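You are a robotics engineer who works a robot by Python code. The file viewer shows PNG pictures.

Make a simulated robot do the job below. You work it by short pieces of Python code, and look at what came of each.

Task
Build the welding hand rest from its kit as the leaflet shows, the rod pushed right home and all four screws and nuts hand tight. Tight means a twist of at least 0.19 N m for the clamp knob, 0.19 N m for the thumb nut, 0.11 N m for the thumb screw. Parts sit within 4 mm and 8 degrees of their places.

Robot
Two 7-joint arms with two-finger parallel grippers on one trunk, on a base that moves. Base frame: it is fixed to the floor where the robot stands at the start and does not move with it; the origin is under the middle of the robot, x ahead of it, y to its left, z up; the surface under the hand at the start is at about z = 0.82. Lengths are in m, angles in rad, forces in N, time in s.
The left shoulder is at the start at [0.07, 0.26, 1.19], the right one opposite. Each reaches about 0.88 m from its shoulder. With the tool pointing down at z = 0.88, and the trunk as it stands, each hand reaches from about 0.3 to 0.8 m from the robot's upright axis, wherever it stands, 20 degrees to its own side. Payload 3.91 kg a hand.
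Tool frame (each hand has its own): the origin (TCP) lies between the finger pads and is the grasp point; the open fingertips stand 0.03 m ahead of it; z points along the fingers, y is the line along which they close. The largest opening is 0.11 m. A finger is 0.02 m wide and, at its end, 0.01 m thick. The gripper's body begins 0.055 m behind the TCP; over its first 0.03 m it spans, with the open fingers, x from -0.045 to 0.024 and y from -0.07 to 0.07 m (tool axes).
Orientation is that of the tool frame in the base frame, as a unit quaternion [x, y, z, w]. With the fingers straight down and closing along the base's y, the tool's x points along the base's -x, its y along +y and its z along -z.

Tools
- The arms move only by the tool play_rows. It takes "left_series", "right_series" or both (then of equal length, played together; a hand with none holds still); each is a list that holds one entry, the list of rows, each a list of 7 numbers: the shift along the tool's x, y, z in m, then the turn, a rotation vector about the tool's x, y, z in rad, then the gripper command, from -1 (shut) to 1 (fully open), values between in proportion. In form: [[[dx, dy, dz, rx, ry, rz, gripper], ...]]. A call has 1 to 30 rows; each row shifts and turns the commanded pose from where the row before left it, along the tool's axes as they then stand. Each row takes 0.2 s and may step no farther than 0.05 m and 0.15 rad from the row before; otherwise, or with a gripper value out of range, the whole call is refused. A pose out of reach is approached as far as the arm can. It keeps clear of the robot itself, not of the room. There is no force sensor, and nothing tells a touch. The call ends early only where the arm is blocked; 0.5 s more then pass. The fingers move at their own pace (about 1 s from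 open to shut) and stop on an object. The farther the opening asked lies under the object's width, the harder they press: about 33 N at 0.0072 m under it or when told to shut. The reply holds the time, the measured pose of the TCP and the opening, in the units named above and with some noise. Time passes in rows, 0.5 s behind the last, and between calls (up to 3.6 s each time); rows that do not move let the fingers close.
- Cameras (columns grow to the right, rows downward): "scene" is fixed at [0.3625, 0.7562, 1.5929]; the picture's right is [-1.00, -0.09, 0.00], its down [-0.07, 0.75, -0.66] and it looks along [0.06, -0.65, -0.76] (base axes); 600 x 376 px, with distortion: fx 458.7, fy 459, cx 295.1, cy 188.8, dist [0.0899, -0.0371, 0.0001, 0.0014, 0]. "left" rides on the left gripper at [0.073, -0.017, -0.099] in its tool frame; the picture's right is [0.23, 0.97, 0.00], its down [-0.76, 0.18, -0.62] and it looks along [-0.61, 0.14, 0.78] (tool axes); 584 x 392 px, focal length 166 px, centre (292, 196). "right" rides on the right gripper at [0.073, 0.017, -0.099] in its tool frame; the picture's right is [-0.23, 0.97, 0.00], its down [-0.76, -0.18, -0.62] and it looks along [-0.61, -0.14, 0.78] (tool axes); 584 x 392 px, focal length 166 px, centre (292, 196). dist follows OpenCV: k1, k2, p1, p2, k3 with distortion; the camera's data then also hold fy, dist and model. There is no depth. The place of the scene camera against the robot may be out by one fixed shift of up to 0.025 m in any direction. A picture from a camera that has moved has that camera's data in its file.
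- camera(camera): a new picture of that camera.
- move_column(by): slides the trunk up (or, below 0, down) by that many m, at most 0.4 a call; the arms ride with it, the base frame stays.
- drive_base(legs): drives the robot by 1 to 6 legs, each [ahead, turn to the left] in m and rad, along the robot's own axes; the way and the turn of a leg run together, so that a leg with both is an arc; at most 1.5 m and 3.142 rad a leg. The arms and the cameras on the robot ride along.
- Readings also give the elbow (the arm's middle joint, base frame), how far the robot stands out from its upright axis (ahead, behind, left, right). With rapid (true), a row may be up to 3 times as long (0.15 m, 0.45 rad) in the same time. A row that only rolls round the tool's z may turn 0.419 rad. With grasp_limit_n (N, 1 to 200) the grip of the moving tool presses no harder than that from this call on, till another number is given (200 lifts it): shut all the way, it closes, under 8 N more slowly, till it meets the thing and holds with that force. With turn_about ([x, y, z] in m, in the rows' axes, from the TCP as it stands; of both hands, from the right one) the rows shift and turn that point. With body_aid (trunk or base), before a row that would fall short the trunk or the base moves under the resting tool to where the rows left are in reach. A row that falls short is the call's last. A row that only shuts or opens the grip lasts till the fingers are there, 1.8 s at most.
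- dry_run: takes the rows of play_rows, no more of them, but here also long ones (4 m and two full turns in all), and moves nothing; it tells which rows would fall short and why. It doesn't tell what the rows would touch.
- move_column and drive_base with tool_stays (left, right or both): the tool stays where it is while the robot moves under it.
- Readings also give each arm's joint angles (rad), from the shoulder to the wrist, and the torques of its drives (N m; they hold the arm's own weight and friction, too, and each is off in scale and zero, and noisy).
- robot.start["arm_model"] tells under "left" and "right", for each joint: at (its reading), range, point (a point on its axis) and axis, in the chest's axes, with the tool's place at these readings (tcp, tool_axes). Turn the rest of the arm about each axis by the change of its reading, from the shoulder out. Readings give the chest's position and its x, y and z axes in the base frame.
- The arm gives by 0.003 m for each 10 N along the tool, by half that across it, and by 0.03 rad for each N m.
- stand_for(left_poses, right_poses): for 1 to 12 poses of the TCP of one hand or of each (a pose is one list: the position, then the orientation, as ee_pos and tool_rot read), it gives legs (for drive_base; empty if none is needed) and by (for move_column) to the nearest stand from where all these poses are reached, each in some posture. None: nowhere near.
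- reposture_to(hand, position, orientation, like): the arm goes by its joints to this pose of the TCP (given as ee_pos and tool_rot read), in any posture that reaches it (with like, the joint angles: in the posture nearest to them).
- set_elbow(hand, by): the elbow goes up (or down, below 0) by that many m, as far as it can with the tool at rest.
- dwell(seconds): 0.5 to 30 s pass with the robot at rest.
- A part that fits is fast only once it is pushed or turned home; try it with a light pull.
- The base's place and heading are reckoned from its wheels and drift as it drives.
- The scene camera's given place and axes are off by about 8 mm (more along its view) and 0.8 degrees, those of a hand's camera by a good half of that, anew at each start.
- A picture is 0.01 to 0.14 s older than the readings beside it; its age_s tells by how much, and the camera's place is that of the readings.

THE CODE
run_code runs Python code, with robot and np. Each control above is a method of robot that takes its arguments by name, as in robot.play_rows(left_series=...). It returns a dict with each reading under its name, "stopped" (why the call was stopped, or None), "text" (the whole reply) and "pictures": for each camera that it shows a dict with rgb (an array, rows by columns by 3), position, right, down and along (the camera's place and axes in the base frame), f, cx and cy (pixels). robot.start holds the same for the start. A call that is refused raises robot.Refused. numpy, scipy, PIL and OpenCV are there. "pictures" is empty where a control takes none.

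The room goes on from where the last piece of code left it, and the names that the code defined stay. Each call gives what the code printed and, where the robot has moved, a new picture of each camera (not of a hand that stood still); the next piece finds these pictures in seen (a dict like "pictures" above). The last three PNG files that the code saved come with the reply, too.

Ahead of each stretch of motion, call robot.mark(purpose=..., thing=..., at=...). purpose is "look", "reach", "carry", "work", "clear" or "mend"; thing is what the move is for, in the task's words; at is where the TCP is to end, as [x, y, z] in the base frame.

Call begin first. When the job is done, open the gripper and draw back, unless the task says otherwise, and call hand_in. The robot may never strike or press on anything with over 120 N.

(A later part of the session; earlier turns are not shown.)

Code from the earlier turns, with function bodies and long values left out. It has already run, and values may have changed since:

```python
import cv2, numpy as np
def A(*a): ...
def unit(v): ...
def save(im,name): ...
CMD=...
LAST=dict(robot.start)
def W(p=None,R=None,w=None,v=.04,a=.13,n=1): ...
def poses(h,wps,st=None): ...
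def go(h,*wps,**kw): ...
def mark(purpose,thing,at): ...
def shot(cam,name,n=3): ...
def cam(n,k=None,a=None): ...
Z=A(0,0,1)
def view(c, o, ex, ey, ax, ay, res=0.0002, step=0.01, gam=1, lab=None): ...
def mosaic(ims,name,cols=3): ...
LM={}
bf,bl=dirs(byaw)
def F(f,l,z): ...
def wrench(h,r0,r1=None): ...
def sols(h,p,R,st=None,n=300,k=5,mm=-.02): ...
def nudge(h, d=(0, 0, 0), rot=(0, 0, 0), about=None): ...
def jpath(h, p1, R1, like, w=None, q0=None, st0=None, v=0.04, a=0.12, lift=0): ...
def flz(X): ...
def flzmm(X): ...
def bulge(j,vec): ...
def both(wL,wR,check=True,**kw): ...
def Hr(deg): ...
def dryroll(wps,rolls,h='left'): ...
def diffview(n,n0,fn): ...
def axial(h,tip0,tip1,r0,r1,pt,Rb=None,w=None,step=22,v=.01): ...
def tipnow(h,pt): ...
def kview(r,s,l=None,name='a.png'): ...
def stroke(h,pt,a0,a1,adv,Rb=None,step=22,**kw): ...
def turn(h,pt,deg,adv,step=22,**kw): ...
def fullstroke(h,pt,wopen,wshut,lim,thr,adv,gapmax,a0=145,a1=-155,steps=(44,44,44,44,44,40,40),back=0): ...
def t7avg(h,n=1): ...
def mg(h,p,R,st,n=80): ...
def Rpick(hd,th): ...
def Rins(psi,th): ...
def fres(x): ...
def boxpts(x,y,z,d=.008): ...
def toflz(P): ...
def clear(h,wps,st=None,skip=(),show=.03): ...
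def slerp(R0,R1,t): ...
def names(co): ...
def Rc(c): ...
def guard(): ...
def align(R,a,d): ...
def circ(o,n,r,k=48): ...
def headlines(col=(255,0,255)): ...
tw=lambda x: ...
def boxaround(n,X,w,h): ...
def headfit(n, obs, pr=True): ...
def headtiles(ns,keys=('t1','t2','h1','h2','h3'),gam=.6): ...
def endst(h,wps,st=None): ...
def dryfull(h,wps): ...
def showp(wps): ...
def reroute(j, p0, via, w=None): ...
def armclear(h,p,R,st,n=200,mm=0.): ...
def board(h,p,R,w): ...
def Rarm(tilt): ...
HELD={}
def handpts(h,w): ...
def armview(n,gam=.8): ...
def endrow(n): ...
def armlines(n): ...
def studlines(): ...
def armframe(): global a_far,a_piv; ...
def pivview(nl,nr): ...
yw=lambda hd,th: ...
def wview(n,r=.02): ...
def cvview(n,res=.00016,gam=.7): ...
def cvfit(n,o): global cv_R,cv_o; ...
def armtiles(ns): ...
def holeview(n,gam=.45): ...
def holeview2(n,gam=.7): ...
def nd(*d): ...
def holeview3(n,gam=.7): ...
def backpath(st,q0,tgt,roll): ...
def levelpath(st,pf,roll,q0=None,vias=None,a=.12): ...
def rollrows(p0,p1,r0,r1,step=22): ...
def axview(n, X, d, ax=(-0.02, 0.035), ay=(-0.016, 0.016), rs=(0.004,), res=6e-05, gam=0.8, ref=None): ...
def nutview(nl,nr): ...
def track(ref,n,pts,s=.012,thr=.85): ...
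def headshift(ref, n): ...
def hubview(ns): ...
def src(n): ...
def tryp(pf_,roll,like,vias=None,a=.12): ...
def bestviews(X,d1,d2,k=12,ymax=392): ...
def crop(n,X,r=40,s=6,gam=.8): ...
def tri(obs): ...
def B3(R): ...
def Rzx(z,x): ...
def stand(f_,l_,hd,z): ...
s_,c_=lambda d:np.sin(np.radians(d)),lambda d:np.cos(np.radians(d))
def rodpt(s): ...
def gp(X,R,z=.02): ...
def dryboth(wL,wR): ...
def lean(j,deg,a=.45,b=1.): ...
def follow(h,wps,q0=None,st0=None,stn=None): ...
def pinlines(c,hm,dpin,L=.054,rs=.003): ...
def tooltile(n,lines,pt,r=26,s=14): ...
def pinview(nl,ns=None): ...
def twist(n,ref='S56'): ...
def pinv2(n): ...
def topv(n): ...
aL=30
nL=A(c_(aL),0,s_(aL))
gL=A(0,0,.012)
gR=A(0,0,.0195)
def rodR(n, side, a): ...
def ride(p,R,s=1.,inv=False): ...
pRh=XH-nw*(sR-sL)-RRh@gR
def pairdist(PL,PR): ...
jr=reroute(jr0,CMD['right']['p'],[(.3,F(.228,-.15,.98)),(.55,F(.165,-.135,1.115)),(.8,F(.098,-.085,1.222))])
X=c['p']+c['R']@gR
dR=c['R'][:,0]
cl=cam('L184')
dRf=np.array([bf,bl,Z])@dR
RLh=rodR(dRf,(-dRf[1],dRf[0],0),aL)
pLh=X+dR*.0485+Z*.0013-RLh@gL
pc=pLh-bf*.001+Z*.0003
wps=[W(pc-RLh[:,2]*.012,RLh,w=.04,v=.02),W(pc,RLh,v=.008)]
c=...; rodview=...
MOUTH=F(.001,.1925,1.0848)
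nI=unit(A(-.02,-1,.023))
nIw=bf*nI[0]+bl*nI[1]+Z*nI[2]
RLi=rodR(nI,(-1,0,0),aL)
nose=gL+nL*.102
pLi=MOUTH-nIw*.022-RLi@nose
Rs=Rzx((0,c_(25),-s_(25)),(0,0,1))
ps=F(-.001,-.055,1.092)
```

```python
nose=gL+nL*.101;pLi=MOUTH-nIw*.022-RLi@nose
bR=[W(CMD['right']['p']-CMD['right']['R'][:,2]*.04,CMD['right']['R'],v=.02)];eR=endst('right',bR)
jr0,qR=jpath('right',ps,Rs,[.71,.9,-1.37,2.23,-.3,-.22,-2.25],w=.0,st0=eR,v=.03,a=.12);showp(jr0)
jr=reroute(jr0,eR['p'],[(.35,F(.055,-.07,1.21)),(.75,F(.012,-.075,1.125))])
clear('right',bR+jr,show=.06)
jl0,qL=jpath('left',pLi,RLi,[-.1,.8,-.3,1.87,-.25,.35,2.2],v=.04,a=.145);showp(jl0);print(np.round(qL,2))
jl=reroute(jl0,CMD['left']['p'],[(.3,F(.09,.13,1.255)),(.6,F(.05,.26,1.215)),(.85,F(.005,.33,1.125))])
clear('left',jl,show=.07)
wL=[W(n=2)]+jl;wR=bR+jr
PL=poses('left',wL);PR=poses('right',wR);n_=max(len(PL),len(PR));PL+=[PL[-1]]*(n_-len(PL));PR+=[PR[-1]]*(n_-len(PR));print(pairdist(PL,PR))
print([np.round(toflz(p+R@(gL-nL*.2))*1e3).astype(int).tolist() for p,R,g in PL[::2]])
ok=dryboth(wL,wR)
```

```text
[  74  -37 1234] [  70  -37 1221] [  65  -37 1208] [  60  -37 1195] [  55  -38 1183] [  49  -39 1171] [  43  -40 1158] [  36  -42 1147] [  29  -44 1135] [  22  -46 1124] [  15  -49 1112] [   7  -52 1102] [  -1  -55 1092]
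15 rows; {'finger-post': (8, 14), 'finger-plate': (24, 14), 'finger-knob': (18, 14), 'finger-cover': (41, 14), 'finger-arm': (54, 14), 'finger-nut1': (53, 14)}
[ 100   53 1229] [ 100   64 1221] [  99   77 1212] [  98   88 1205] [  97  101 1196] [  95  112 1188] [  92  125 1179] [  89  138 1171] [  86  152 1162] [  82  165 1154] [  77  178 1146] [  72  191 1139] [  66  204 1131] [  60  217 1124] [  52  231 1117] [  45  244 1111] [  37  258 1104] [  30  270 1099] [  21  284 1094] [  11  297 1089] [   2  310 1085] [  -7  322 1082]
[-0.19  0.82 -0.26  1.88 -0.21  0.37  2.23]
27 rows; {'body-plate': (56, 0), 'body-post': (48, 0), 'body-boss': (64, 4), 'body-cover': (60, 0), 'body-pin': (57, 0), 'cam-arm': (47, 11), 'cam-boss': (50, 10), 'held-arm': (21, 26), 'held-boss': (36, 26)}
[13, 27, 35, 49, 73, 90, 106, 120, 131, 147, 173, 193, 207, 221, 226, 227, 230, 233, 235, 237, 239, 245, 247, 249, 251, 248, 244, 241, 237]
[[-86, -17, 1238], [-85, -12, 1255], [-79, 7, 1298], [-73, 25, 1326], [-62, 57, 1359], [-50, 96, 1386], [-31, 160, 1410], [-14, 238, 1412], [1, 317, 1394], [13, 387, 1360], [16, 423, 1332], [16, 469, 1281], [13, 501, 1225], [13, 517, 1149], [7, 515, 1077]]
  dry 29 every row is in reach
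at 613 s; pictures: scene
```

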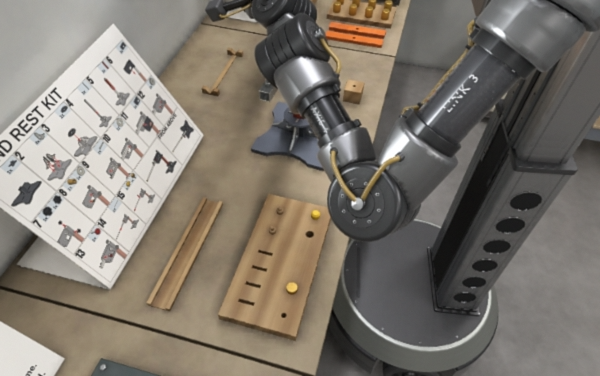

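```python
mark('carry','rod',pLi)
both(wL,wR,check=False)
shot('left','L188');shot('right','R130');shot('scene','S73')
def mouthview(nl,nr,ns):
    c=cam(nl);X=c['p']+c['R']@nose;d=c['R']@nL;print(nl,'nose',flzmm(X),'dir',np.round(np.array([bf,bl,Z])@d,4))
    return np.vstack([axview(n,X,d,(-.05,.06),(-.018,.018),(.008,),.00008,.8,ref=(Z if n==nl else bf)) for n in(nl,nr,ns)])
save(mouthview('L188','R130','S73'),'a.png')
```

```text
left t=619.7 p [0.4758 0.2748 1.0783] dp mm [ 0.1  0.4 -3.5] dR deg [-0.11  0.07  0.  ] gap 0.0149 q [-0.2   0.77 -0.19  1.87 -0.29  0.37  2.2 ] tq [6.69, 11.87, 5.3, 5.43, 1.62, 0.83, -0.14] ch 1.4235
right t=619.7 p [ 0.3905 -0.0906  1.0921] dp mm [-0.4  2.   0.1] dR deg [ 0.04 -0.09  0.15] gap 0.0 q [ 0.71  0.9  -1.38  2.23 -0.29 -0.23 -2.26] tq [12.79, 5.26, 6.16, 3.83, 1.19, 0.45, -0.18] ch 1.4235
L188 nose [   2.1  214.3 1081.5] dir [-0.0199 -0.9995  0.0248]
at 620 s; pictures: scene, right, left, a.png
```

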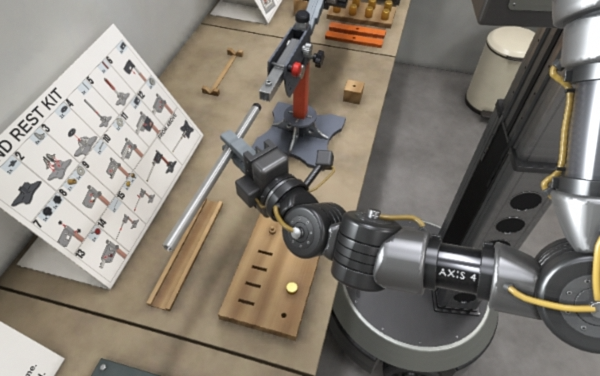

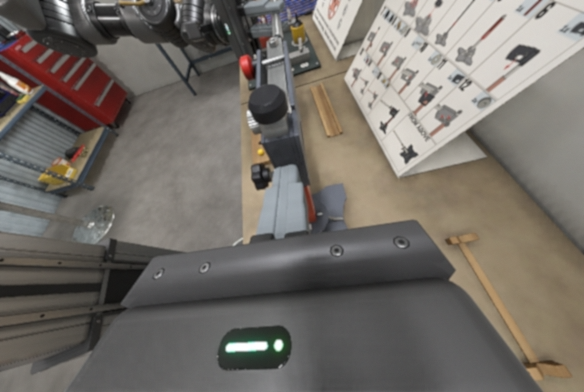

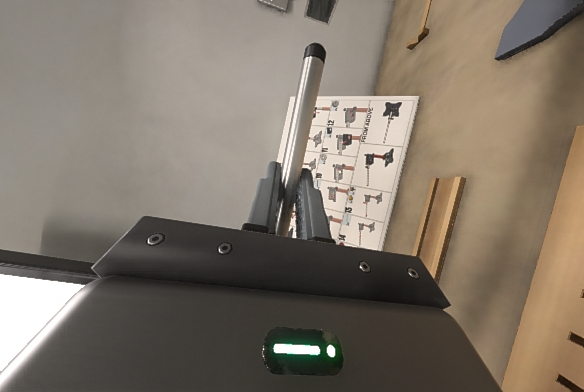

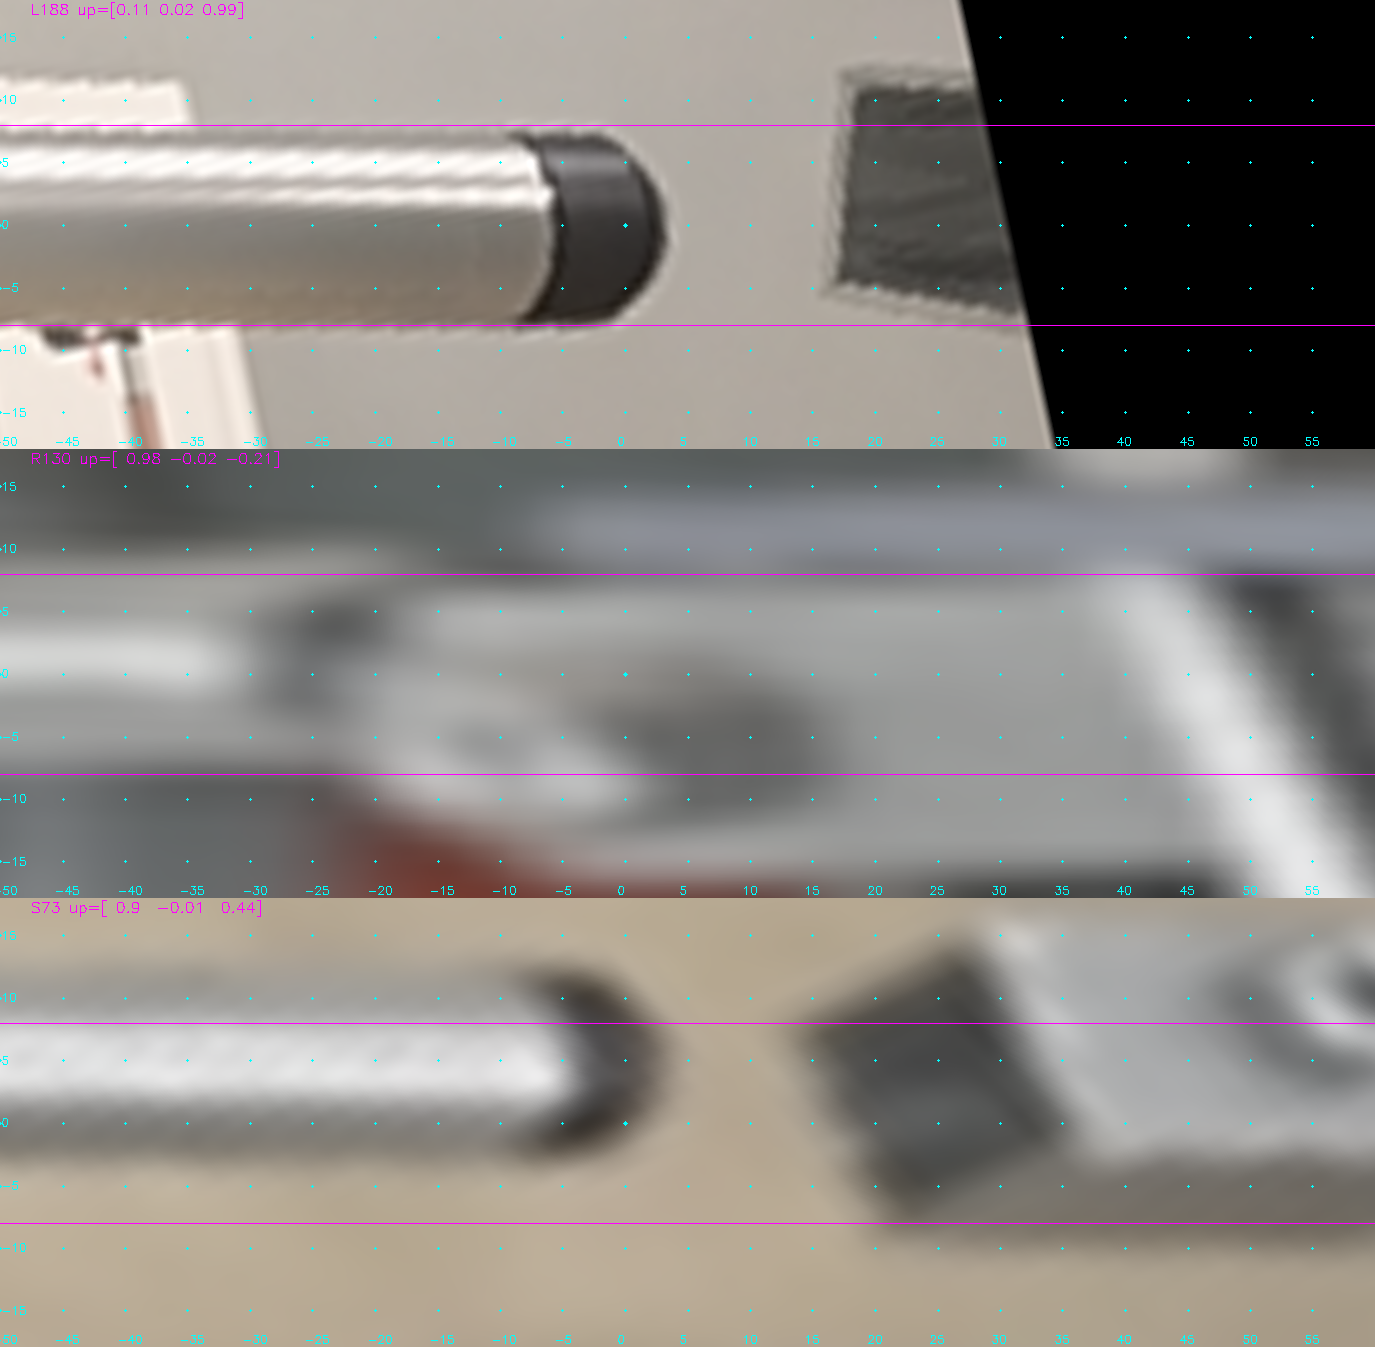

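```python
dI=CMD['left']['R']@nL
a_=nudge('left',(-3.2,0,2.2))
go('left',W(a_[0]+dI*.017,a_[1],v=.006))
shot('left','L189');shot('right','R131');shot('scene','S74')
def mouthview(nl,ns,ax=(-.05,.06)):
    c=cam(nl);X=c['p']+c['R']@nose;d=c['R']@nL;print(nl,'nose',flzmm(X),'dir',np.round(np.array([bf,bl,Z])@d,4))
    return np.vstack([axview(n,X,d,ax,(-.016,.02),(.008,),.00008,.8,ref=(Z if n==nl else bf)) for n in(nl,ns)])
c=cam('L189');X=c['p']+c['R']@nose
im=mouthview('L189','S74');im2=axview('S74',X,c['R']@nL,(-.31,.2),(-.03,.035),(.008,),.00037,.8,ref=bf)
mosaic([im,im2],'a.png',1)
```

```text
left t=620.8 p [0.4672 0.2586 1.0827] dp mm [-1.  -0.2 -1.7] dR deg [0.11 0.17 0.03] gap 0.0149 q [-0.22  0.75 -0.2   1.92 -0.28  0.32  2.19] tq [6.16, 11.18, 4.21, 5.24, 1.67, 0.76, -0.18] ch 1.4235
L189 nose [  -2.1  197.6 1085.4] dir [-0.0189 -0.9996  0.0221]
at 621 s; pictures: scene, left, a.png
```

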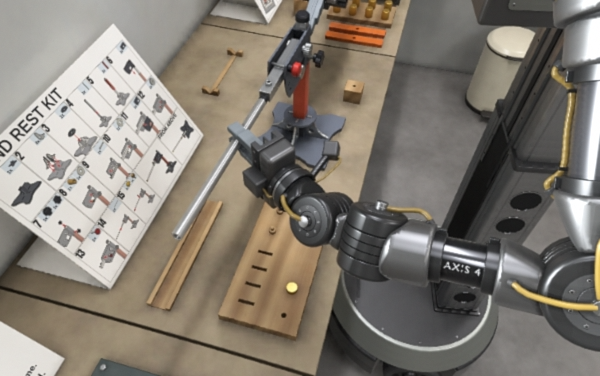

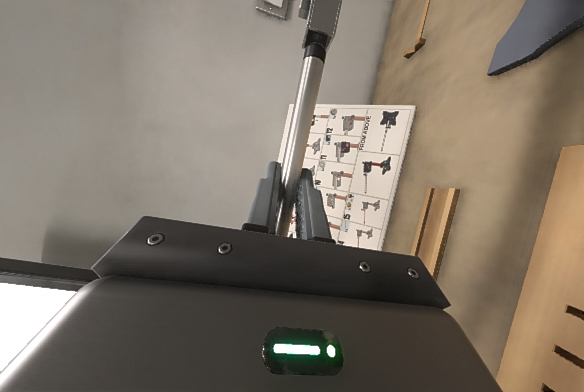

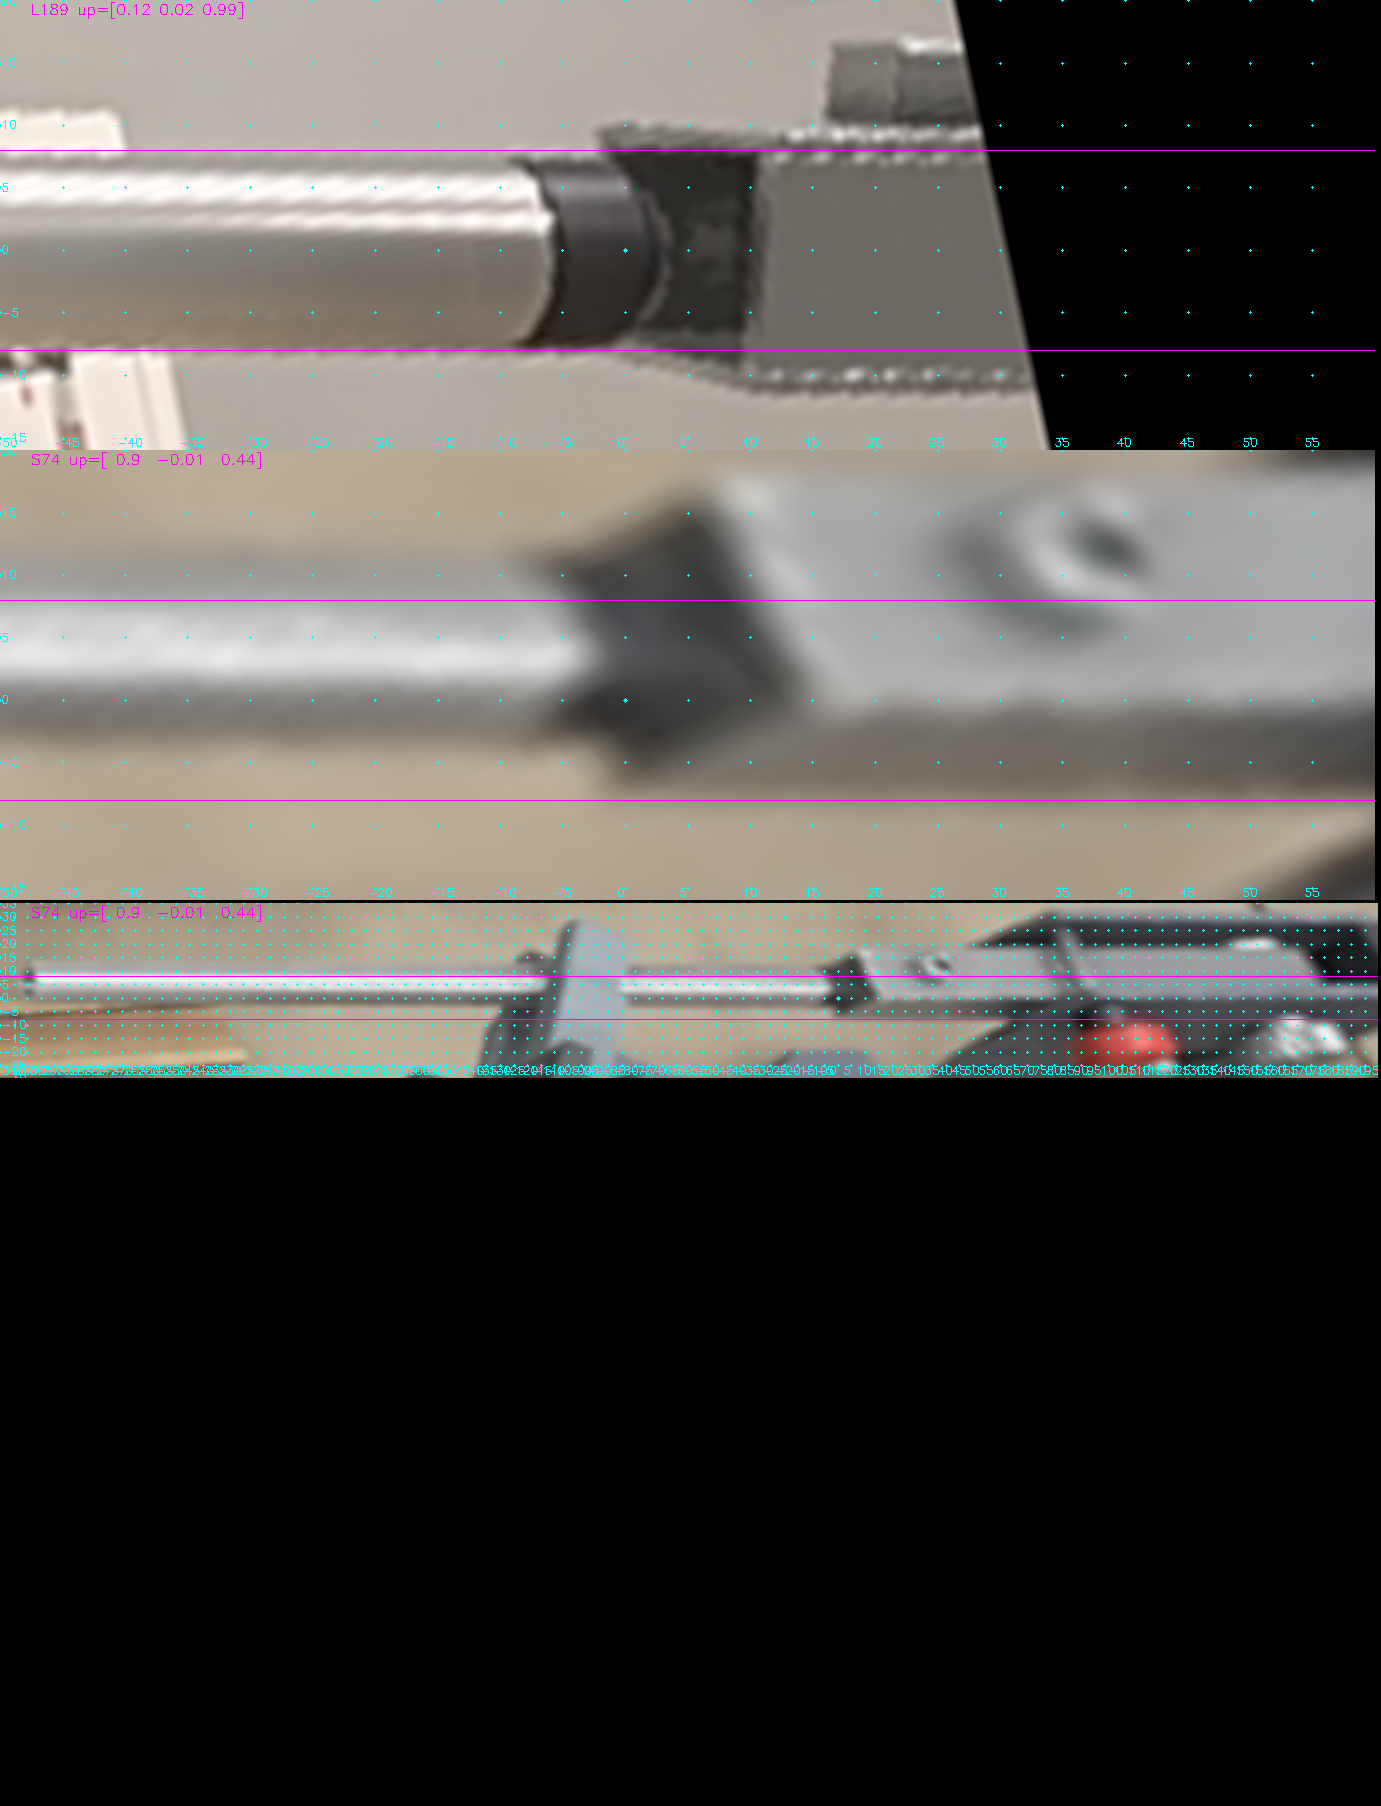

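```python
c=cam('R131');print(flzmm(c['p']),flzmm(c['p']+c['R']@A(.01,0,.03)),flzmm(c['position']))
ims=[view('R131',F(0,-.015,z_),bf,bl,(-.03,.03),(-.03,.04),.00012,.005,.6,'z=%.3f f right, l up'%z_) for z_ in(1.112,1.142)]+[view('R131',F(0,-.015,1.1),bf,Z,(-.03,.03),(-.03,.04),.00012,.005,.6,'l=-15')]
mosaic(ims,'a.png',3);print(LM['r_sl'],LM['r_cap'])
mosaic([view(n,F(-.015,0,1.1),-bl,Z,(-.03,.03),(-.03,.05),.00012,.005,.6) for n in('L151','L152','L159')],'b.png',3)
```

```text
[  -2.4  -53.3 1091.6] [  -2.5  -21.8 1088.1] [  19.2 -109.3 1201.5]
{'X': array([ 0.4012, -0.055 ,  1.028 ]), 'ref': 'R58', 's': 0.02, 'ex': array([ 0.9707, -0.2402,  0.    ]), 'ey': array([0., 0., 1.])} {'X': array([ 0.4012, -0.055 ,  1.125 ]), 'ref': 'R58', 's': 0.02, 'ex': array([ 0.9707, -0.2402,  0.    ]), 'ey': array([0., 0., 1.])}
at 621 s; pictures: a.png, b.png
```

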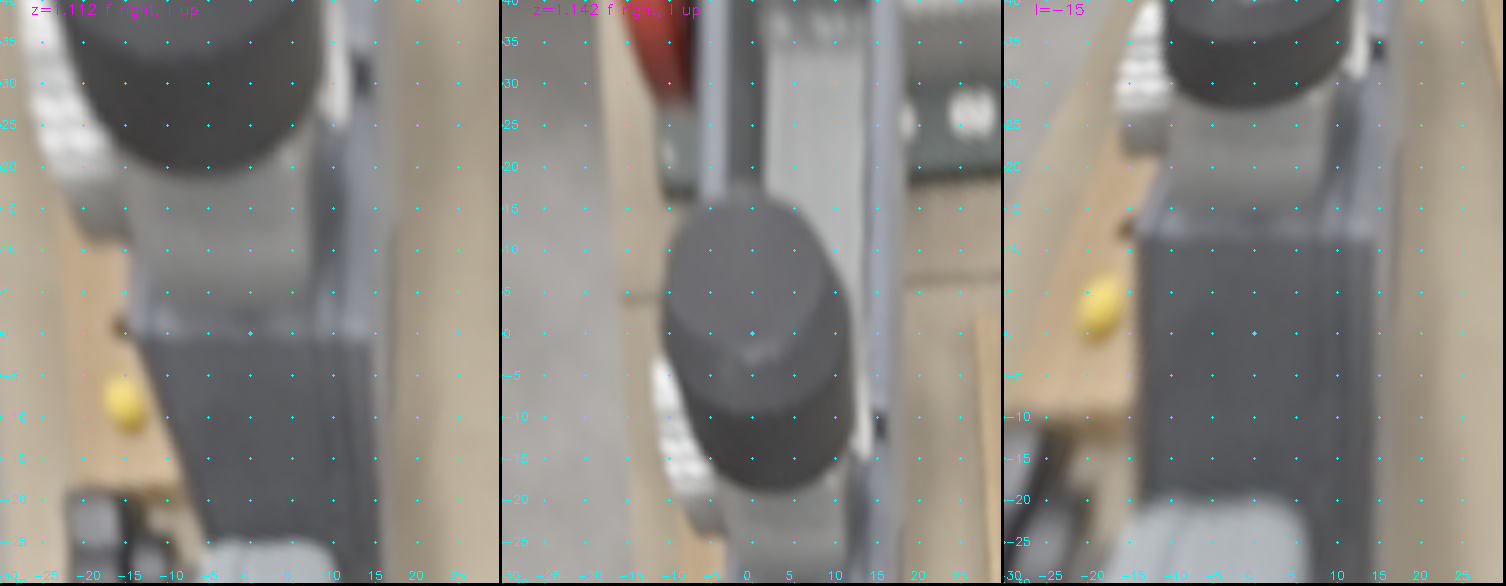

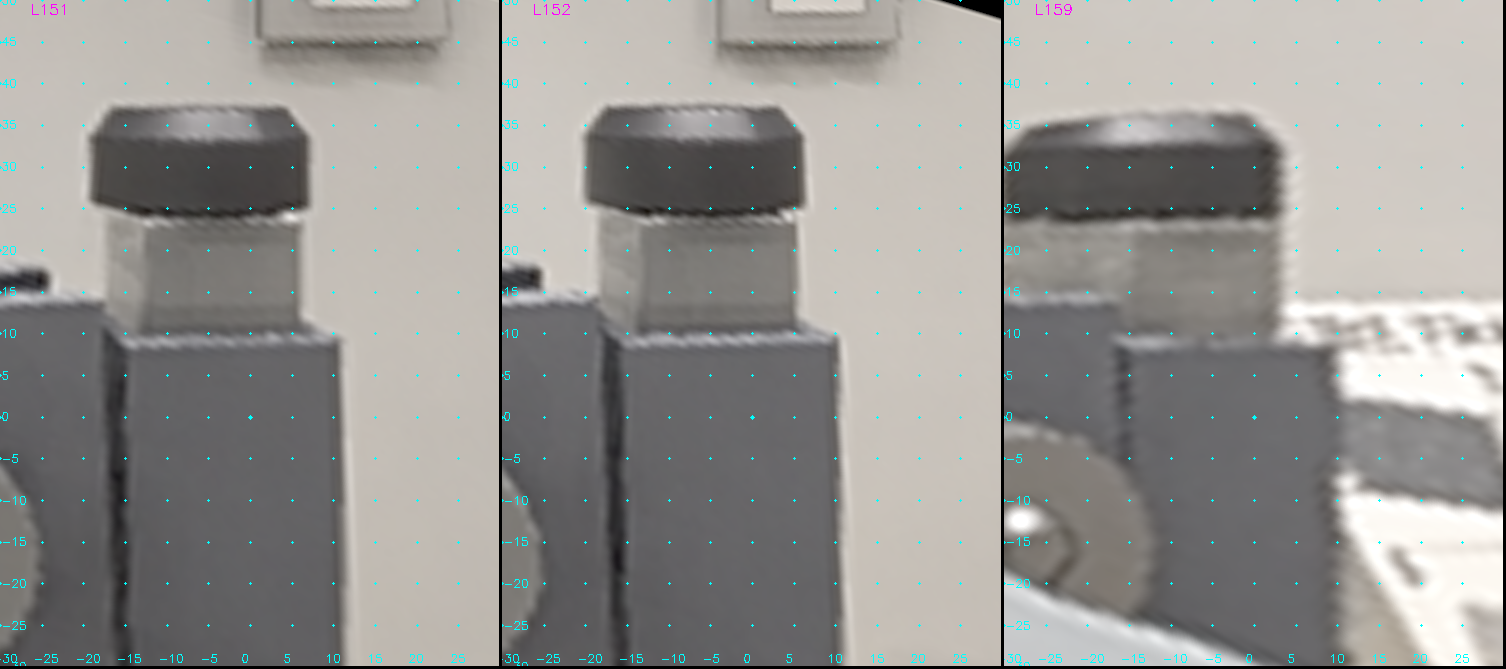

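```python
r0=dict(LAST);rr0=dict(LAST)
mark('work','rod',CMD['left']['p']+dI*.074)
a_=nudge('left',(.9,0,0))
both([W(a_[0]+dI*.002,a_[1],v=.003),W(a_[0]+dI*.012,a_[1],v=.0025)],[W(*nudge('right',(2.5,9.5,0)),v=.0025)],check=False)
wrench('left',r0);wrench('right',rr0)
shot('left','L190');shot('right','R132');shot('scene','S75');twist('S75','S74')
save(mouthview('L190','S75'),'a.png')
```

```text
left t=622.2 p [0.4657 0.2474 1.0827] dp mm [-0.3  0.4 -2. ] dR deg [ 0.14  0.09 -0.04] gap 0.0149 q [-0.22  0.74 -0.21  1.94 -0.28  0.29  2.18] tq [6.97, 9.97, 4.7, 5.07, 1.61, 0.73, -0.13] ch 1.4235
right t=622.2 p [ 0.3927 -0.0818  1.0906] dp mm [-2.9  2.2 -1.4] dR deg [ 0.01 -0.11  0.02] gap 0.0 q [ 0.72  0.87 -1.38  2.22 -0.3  -0.24 -2.25] tq [13.49, 6.11, 5.91, 3.73, 1.2, 0.37, -0.15] ch 1.4235
applied F(f,l,z) [ 3.5 -1.1 -0.6] M [-0.11 -0.08 -0.05]
applied F(f,l,z) [ 0.6 -1.4  0.7] M [-0.01 -0.03  0.1 ]
S75 foot,cap,boss,end [None, [1.7, -1.1], [-0.1, 0.1], [-0.5, -1.9]]
L190 nose [  -1.1  185.6 1085.7] dir [-0.0211 -0.9995  0.0214]
at 622 s; pictures: scene, right, left, a.png
```

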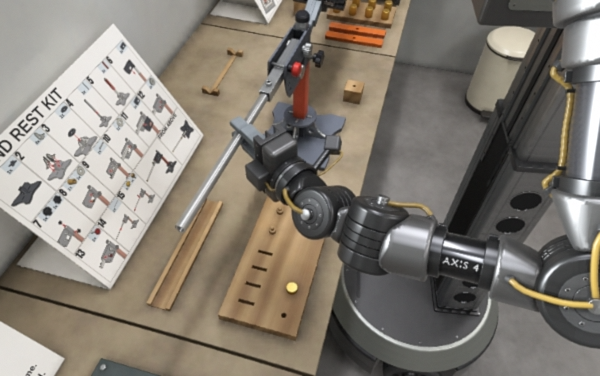

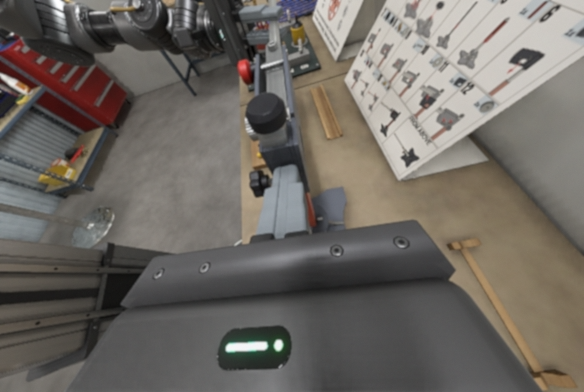

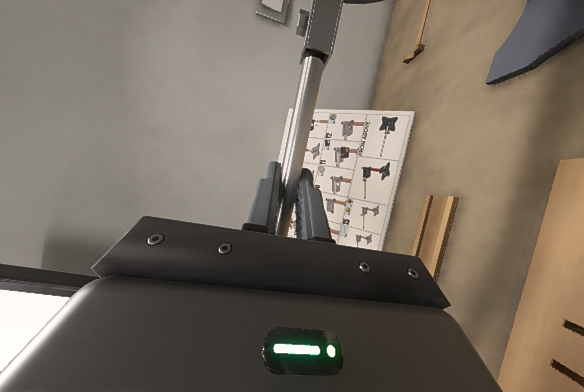

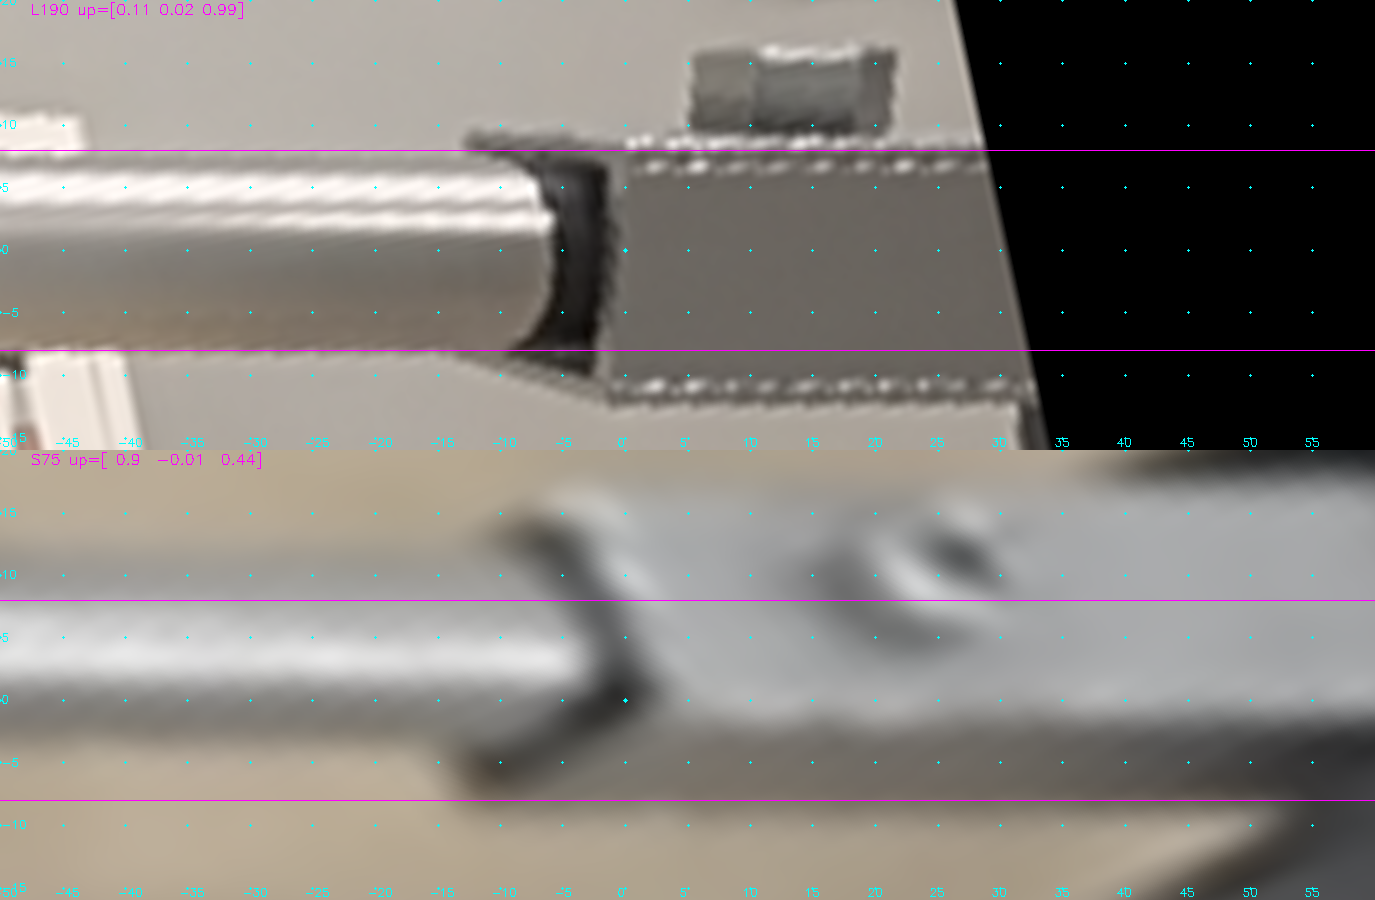

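```python
a_=nudge('left',(0,0,-.3))
both([W(a_[0]+dI*.021,a_[1],v=.004)],[W(*nudge('right',(.5,1,0)),v=.002)],check=False)
Fw=wrench('left',r0);wrench('right',rr0);shot('left','L191')
if Fw[:3]@dI<7:
    go('left',W(CMD['left']['p']+dI*.021,CMD['left']['R'],v=.004));Fw=wrench('left',r0);wrench('right',rr0)
shot('left','L192');shot('right','R133');shot('scene','S76');twist('S76','S74')
save(mouthview('L192','S76',(-.09,.025)),'a.png')
```

```text
left t=623.7 p [0.4612 0.2286 1.0829] dp mm [ 0.6  1.9 -2. ] dR deg [0.11 0.17 0.03] gap 0.0149 q [-0.22  0.71 -0.23  1.98 -0.28  0.24  2.15] tq [6.26, 9.35, 4.38, 5.7, 1.58, 0.86, -0.17] ch 1.4235
right t=623.7 p [ 0.3945 -0.0817  1.0925] dp mm [-1.9  1.4  0.5] dR deg [ 0.07 -0.19 -0.01] gap 0.0 q [ 0.72  0.87 -1.38  2.22 -0.3  -0.24 -2.25] tq [13.91, 5.66, 5.73, 3.87, 1.2, 0.37, -0.16] ch 1.4235
applied F(f,l,z) [ 2.1 -2.4 -0.2] M [-0.09 -0.12  0.18]
applied F(f,l,z) [ 0.6 -0.2  0.7] M [-0.09 -0.04  0.11]
left t=625.6 p [0.4546 0.2055 1.0841] dp mm [-0.5 -0.8 -1.3] dR deg [0.11 0.17 0.03] gap 0.0149 q [-0.22  0.67 -0.26  2.   -0.27  0.2   2.12] tq [6.35, 8.59, 3.62, 5.92, 1.52, 0.81, -0.12] ch 1.4235
applied F(f,l,z) [ 4.  -4.6 -0.7] M [-0.15 -0.11  0.3 ]
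applied F(f,l,z) [ 1.1  0.6 -0.1] M [-0.02  0.03  0.14]
S76 foot,cap,boss,end [None, [2.8, -1.9], [-0.8, 0.3], [-0.9, -0.4]]
L192 nose [  -1.9  143.1 1086.1] dir [-0.0194 -0.9996  0.022 ]
at 626 s; pictures: scene, left, a.png
```

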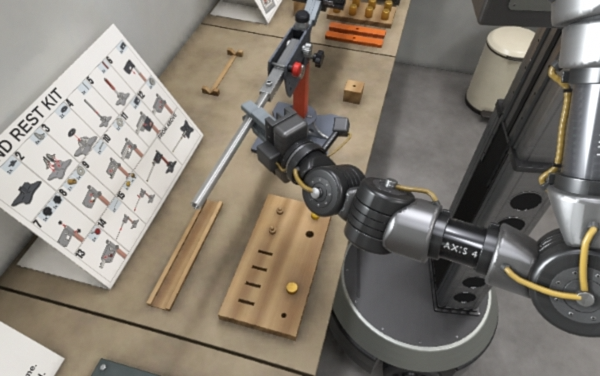

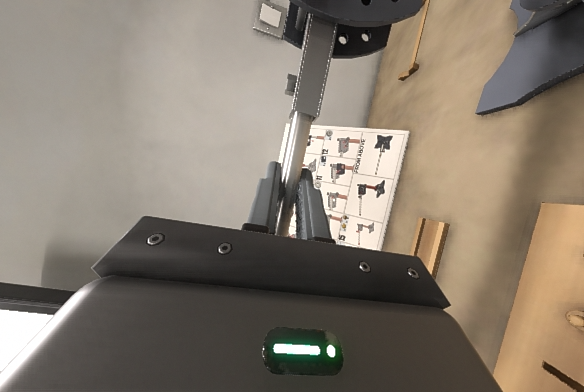

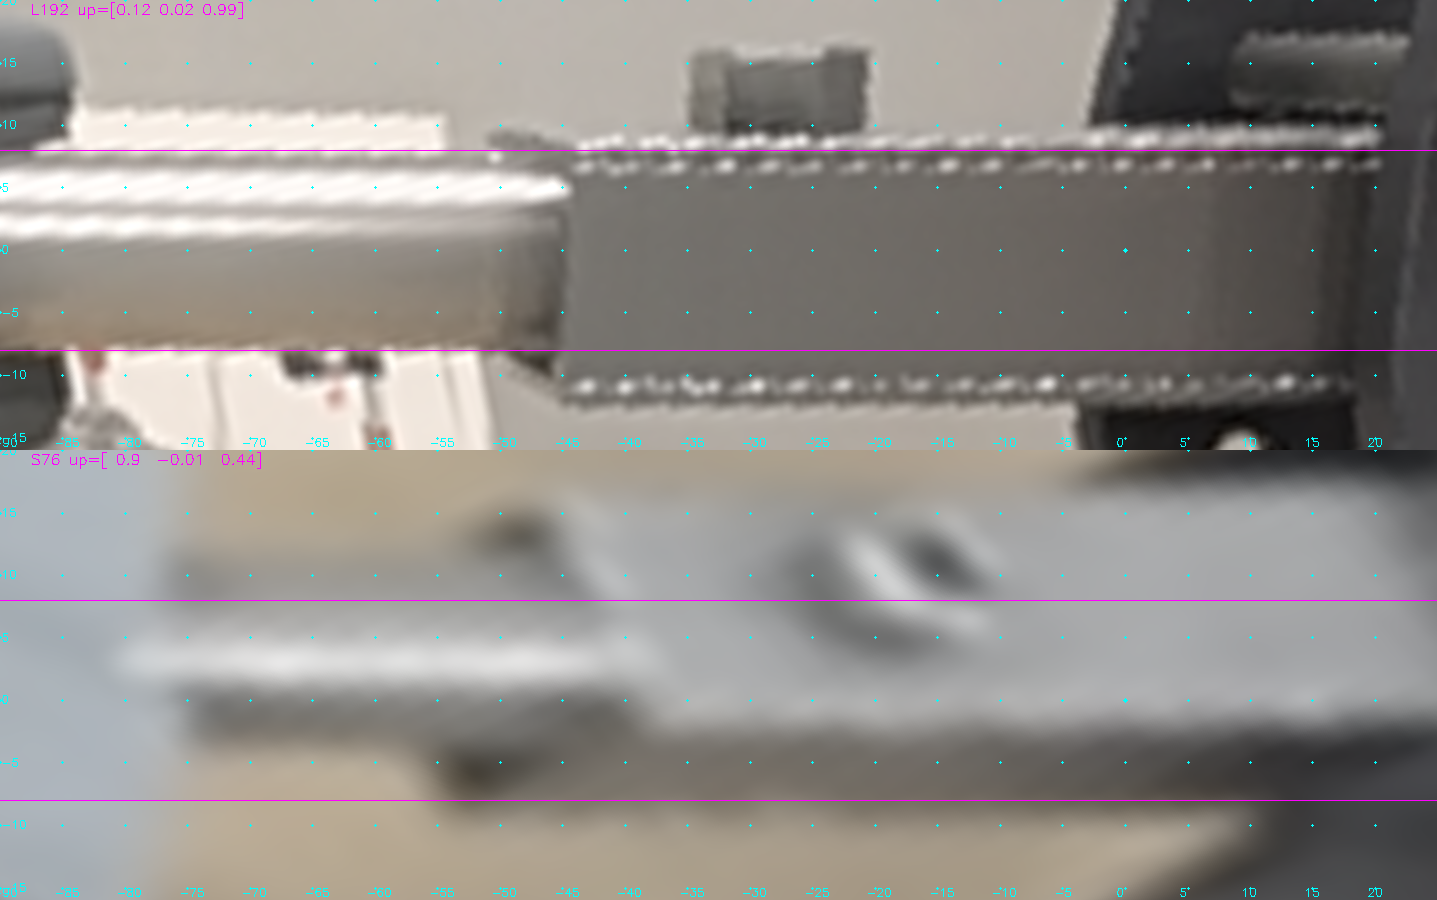

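```python
r1=dict(LAST);ims=[]
def depthview(n): 
    c=cam(n);X=c['p']+c['R']@nose;print(n,flzmm(X));return axview(n,X,c['R']@nL,(-.09,-.03),(-.016,.02),(),.00008,.8,ref=Z)
ims.append(depthview('L192'))
for i,s in enumerate((.012,.006)):
    go('left',W(CMD['left']['p']+dI*s,CMD['left']['R'],v=.003));Fw=wrench('left',r1);wrench('right',rr0)
    n='L%d'%(193+i);shot('left',n);ims.append(depthview(n))
    if Fw[:3]@dI>9:break
shot('scene','S77');twist('S77','S74')
save(np.vstack(ims),'a.png')
```

```text
L192 [  -1.9  143.1 1086.1]
left t=626.7 p [0.4524 0.1944 1.0834] dp mm [ 0.4 -0.4 -2.2] dR deg [-0.04  0.1   0.04] gap 0.0149 q [-0.22  0.65 -0.27  2.02 -0.27  0.17  2.1 ] tq [6.53, 8.17, 3.74, 5.89, 1.45, 0.64, -0.23] ch 1.4235
applied F(f,l,z) [ 1.5 -0.8 -0.5] M [ 0.11 -0.01  0.05]
applied F(f,l,z) [ 1.1 -0.7  0.5] M [0.01 0.03 0.19]
L193 [  -2.2  131.3 1085.8]
left t=627.9 p [0.4514 0.1901 1.0846] dp mm [ 1.   1.1 -1.2] dR deg [0.11 0.17 0.03] gap 0.0149 q [-0.22  0.64 -0.28  2.03 -0.27  0.15  2.1 ] tq [6.45, 8.37, 2.99, 6.93, 1.53, 1.0, -0.18] ch 1.4235
applied F(f,l,z) [-0.3 -1.6  1.2] M [0.08 0.03 0.14]
applied F(f,l,z) [ 0.9 -0.   0.6] M [-0.03 -0.01  0.16]
L194 [  -1.8  126.4 1086. ]
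S77 foot,cap,boss,end [[-2.5, 4.8], [2.9, -1.8], [-0.3, 0.4], [-0.9, -0.2]]
at 628 s; pictures: scene, left, a.png
```

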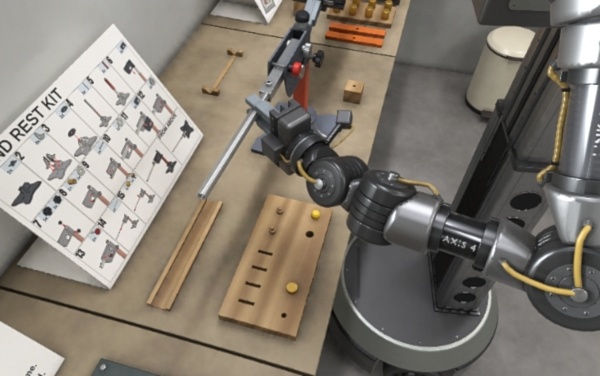

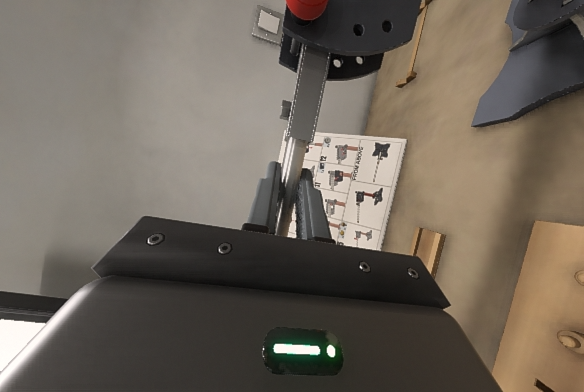

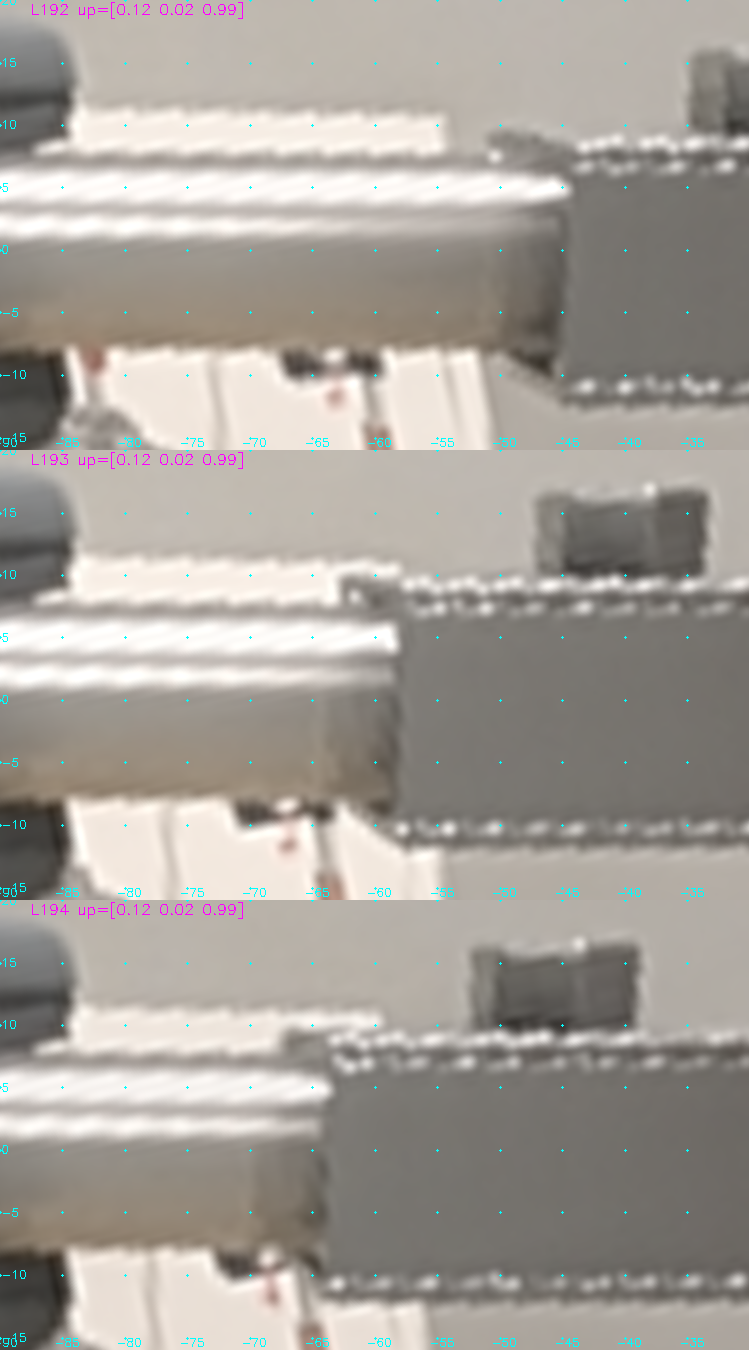

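```python
ims=[depthview('L194')];k0=195
for i in range(3):
    go('left',W(CMD['left']['p']+dI*.004,CMD['left']['R'],v=.002));Fw=wrench('left',r1);wrench('right',rr0)
    n='L%d'%(k0+i);shot('left',n);ims.append(depthview(n))
    if Fw[:3]@dI>7:break
shot('scene','S78');twist('S78','S74');shot('right','R134')
save(np.vstack(ims),'a.png')
```

```text
L194 [  -1.8  126.4 1086. ]
left t=629.3 p [0.4499 0.1855 1.0844] dp mm [ 0.5  0.4 -1.5] dR deg [0.11 0.17 0.03] gap 0.0149 q [-0.22  0.64 -0.28  2.03 -0.27  0.14  2.09] tq [6.31, 7.43, 2.06, 6.74, 1.06, 1.24, -0.03] ch 1.4243
applied F(f,l,z) [ 0.6 -3.8  0.1] M [-0.16 -0.09  0.04]
applied F(f,l,z) [1.  0.2 0.1] M [0.04 0.04 0.19]
L195 [  -2.5  122.4 1086.4]
left t=630.4 p [0.4498 0.1835 1.0841] dp mm [ 1.5  2.2 -1.9] dR deg [-0.    0.03  0.47] gap 0.0149 q [-0.22  0.63 -0.29  2.04 -0.26  0.14  2.09] tq [4.82, 5.54, 0.32, 7.88, -0.08, 1.45, -0.27] ch 1.4243
applied F(f,l,z) [-0.6 -9.3 -0.6] M [ 0.03 -0.21  0.29]
applied F(f,l,z) [ 0.8  5.9 -1.5] M [-0.02 -0.11  0.02]
L196 [  -1.4  120.1 1086.9]
S78 foot,cap,boss,end [[-2.8, 4.9], [2.8, -4.0], [0.8, -3.2], [0.3, -5.0]]
at 630 s; pictures: scene, left, a.png
```

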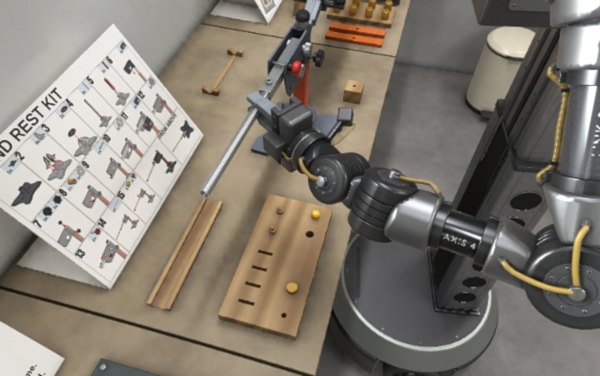

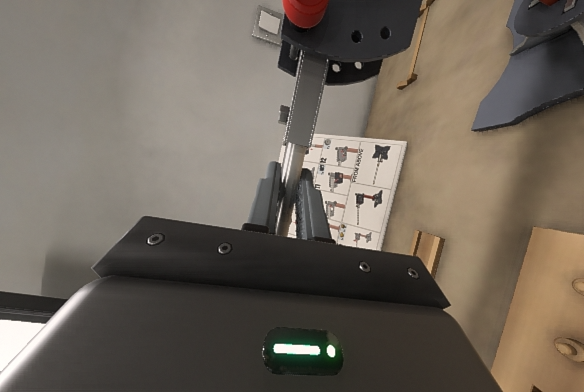

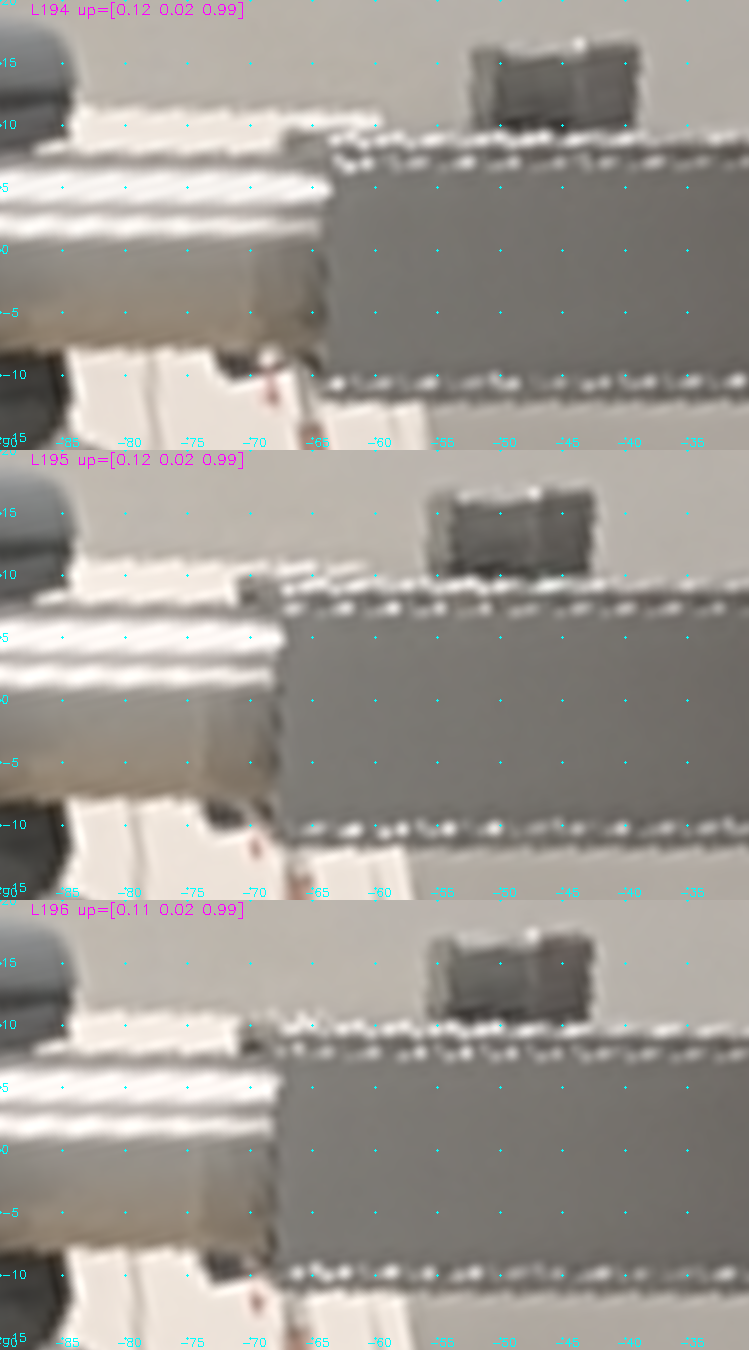

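```python
both([W(CMD['left']['p']+dI*.002,CMD['left']['R'],v=.001)],[W(*nudge('right',(0,4.5,0)),v=.0023)],check=False)
wrench('left',r1);wrench('right',rr0)
shot('left','L197');shot('scene','S79');twist('S79','S74');shot('right','R135')
save(np.vstack([depthview('L196'),depthview('L197')]),'a.png')
c=cam('L197');X=c['p']+c['R']@nose;d=c['R']@nL
save(axview('S79',X,d,(-.33,-.25),(-.02,.03),(),.00008,.8,ref=bf),'b.png')
```

```text
left t=631.1 p [0.4486 0.1852 1.0841] dp mm [ 0.8  5.9 -1.9] dR deg [-0.03  0.11  0.55] gap 0.0149 q [-0.23  0.63 -0.28  2.04 -0.26  0.14  2.08] tq [5.37, 4.56, -2.91, 9.54, -1.56, 2.29, -0.16] ch 1.4244
right t=631.1 p [ 0.394  -0.082   1.0921] dp mm [-3.4 -3.2  0.1] dR deg [ 0.13 -0.27 -0.05] gap 0.0 q [ 0.72  0.87 -1.38  2.22 -0.3  -0.24 -2.25] tq [12.77, -0.54, 5.25, 4.36, 1.46, 0.73, -0.13] ch 1.4244
applied F(f,l,z) [  0.4 -16.2   0. ] M [-0.08 -0.21 -0.04]
applied F(f,l,z) [-0.8 16.  -4.4] M [-0.1  -0.05  0.  ]
S79 foot,cap,boss,end [[-2.8, 4.9], [2.8, -3.1], [0.3, -1.8], [-0.0, -4.1]]
L196 [  -1.4  120.1 1086.9]
L197 [  -1.3  121.5 1086.5]
at 631 s; pictures: scene, a.png, b.png
```

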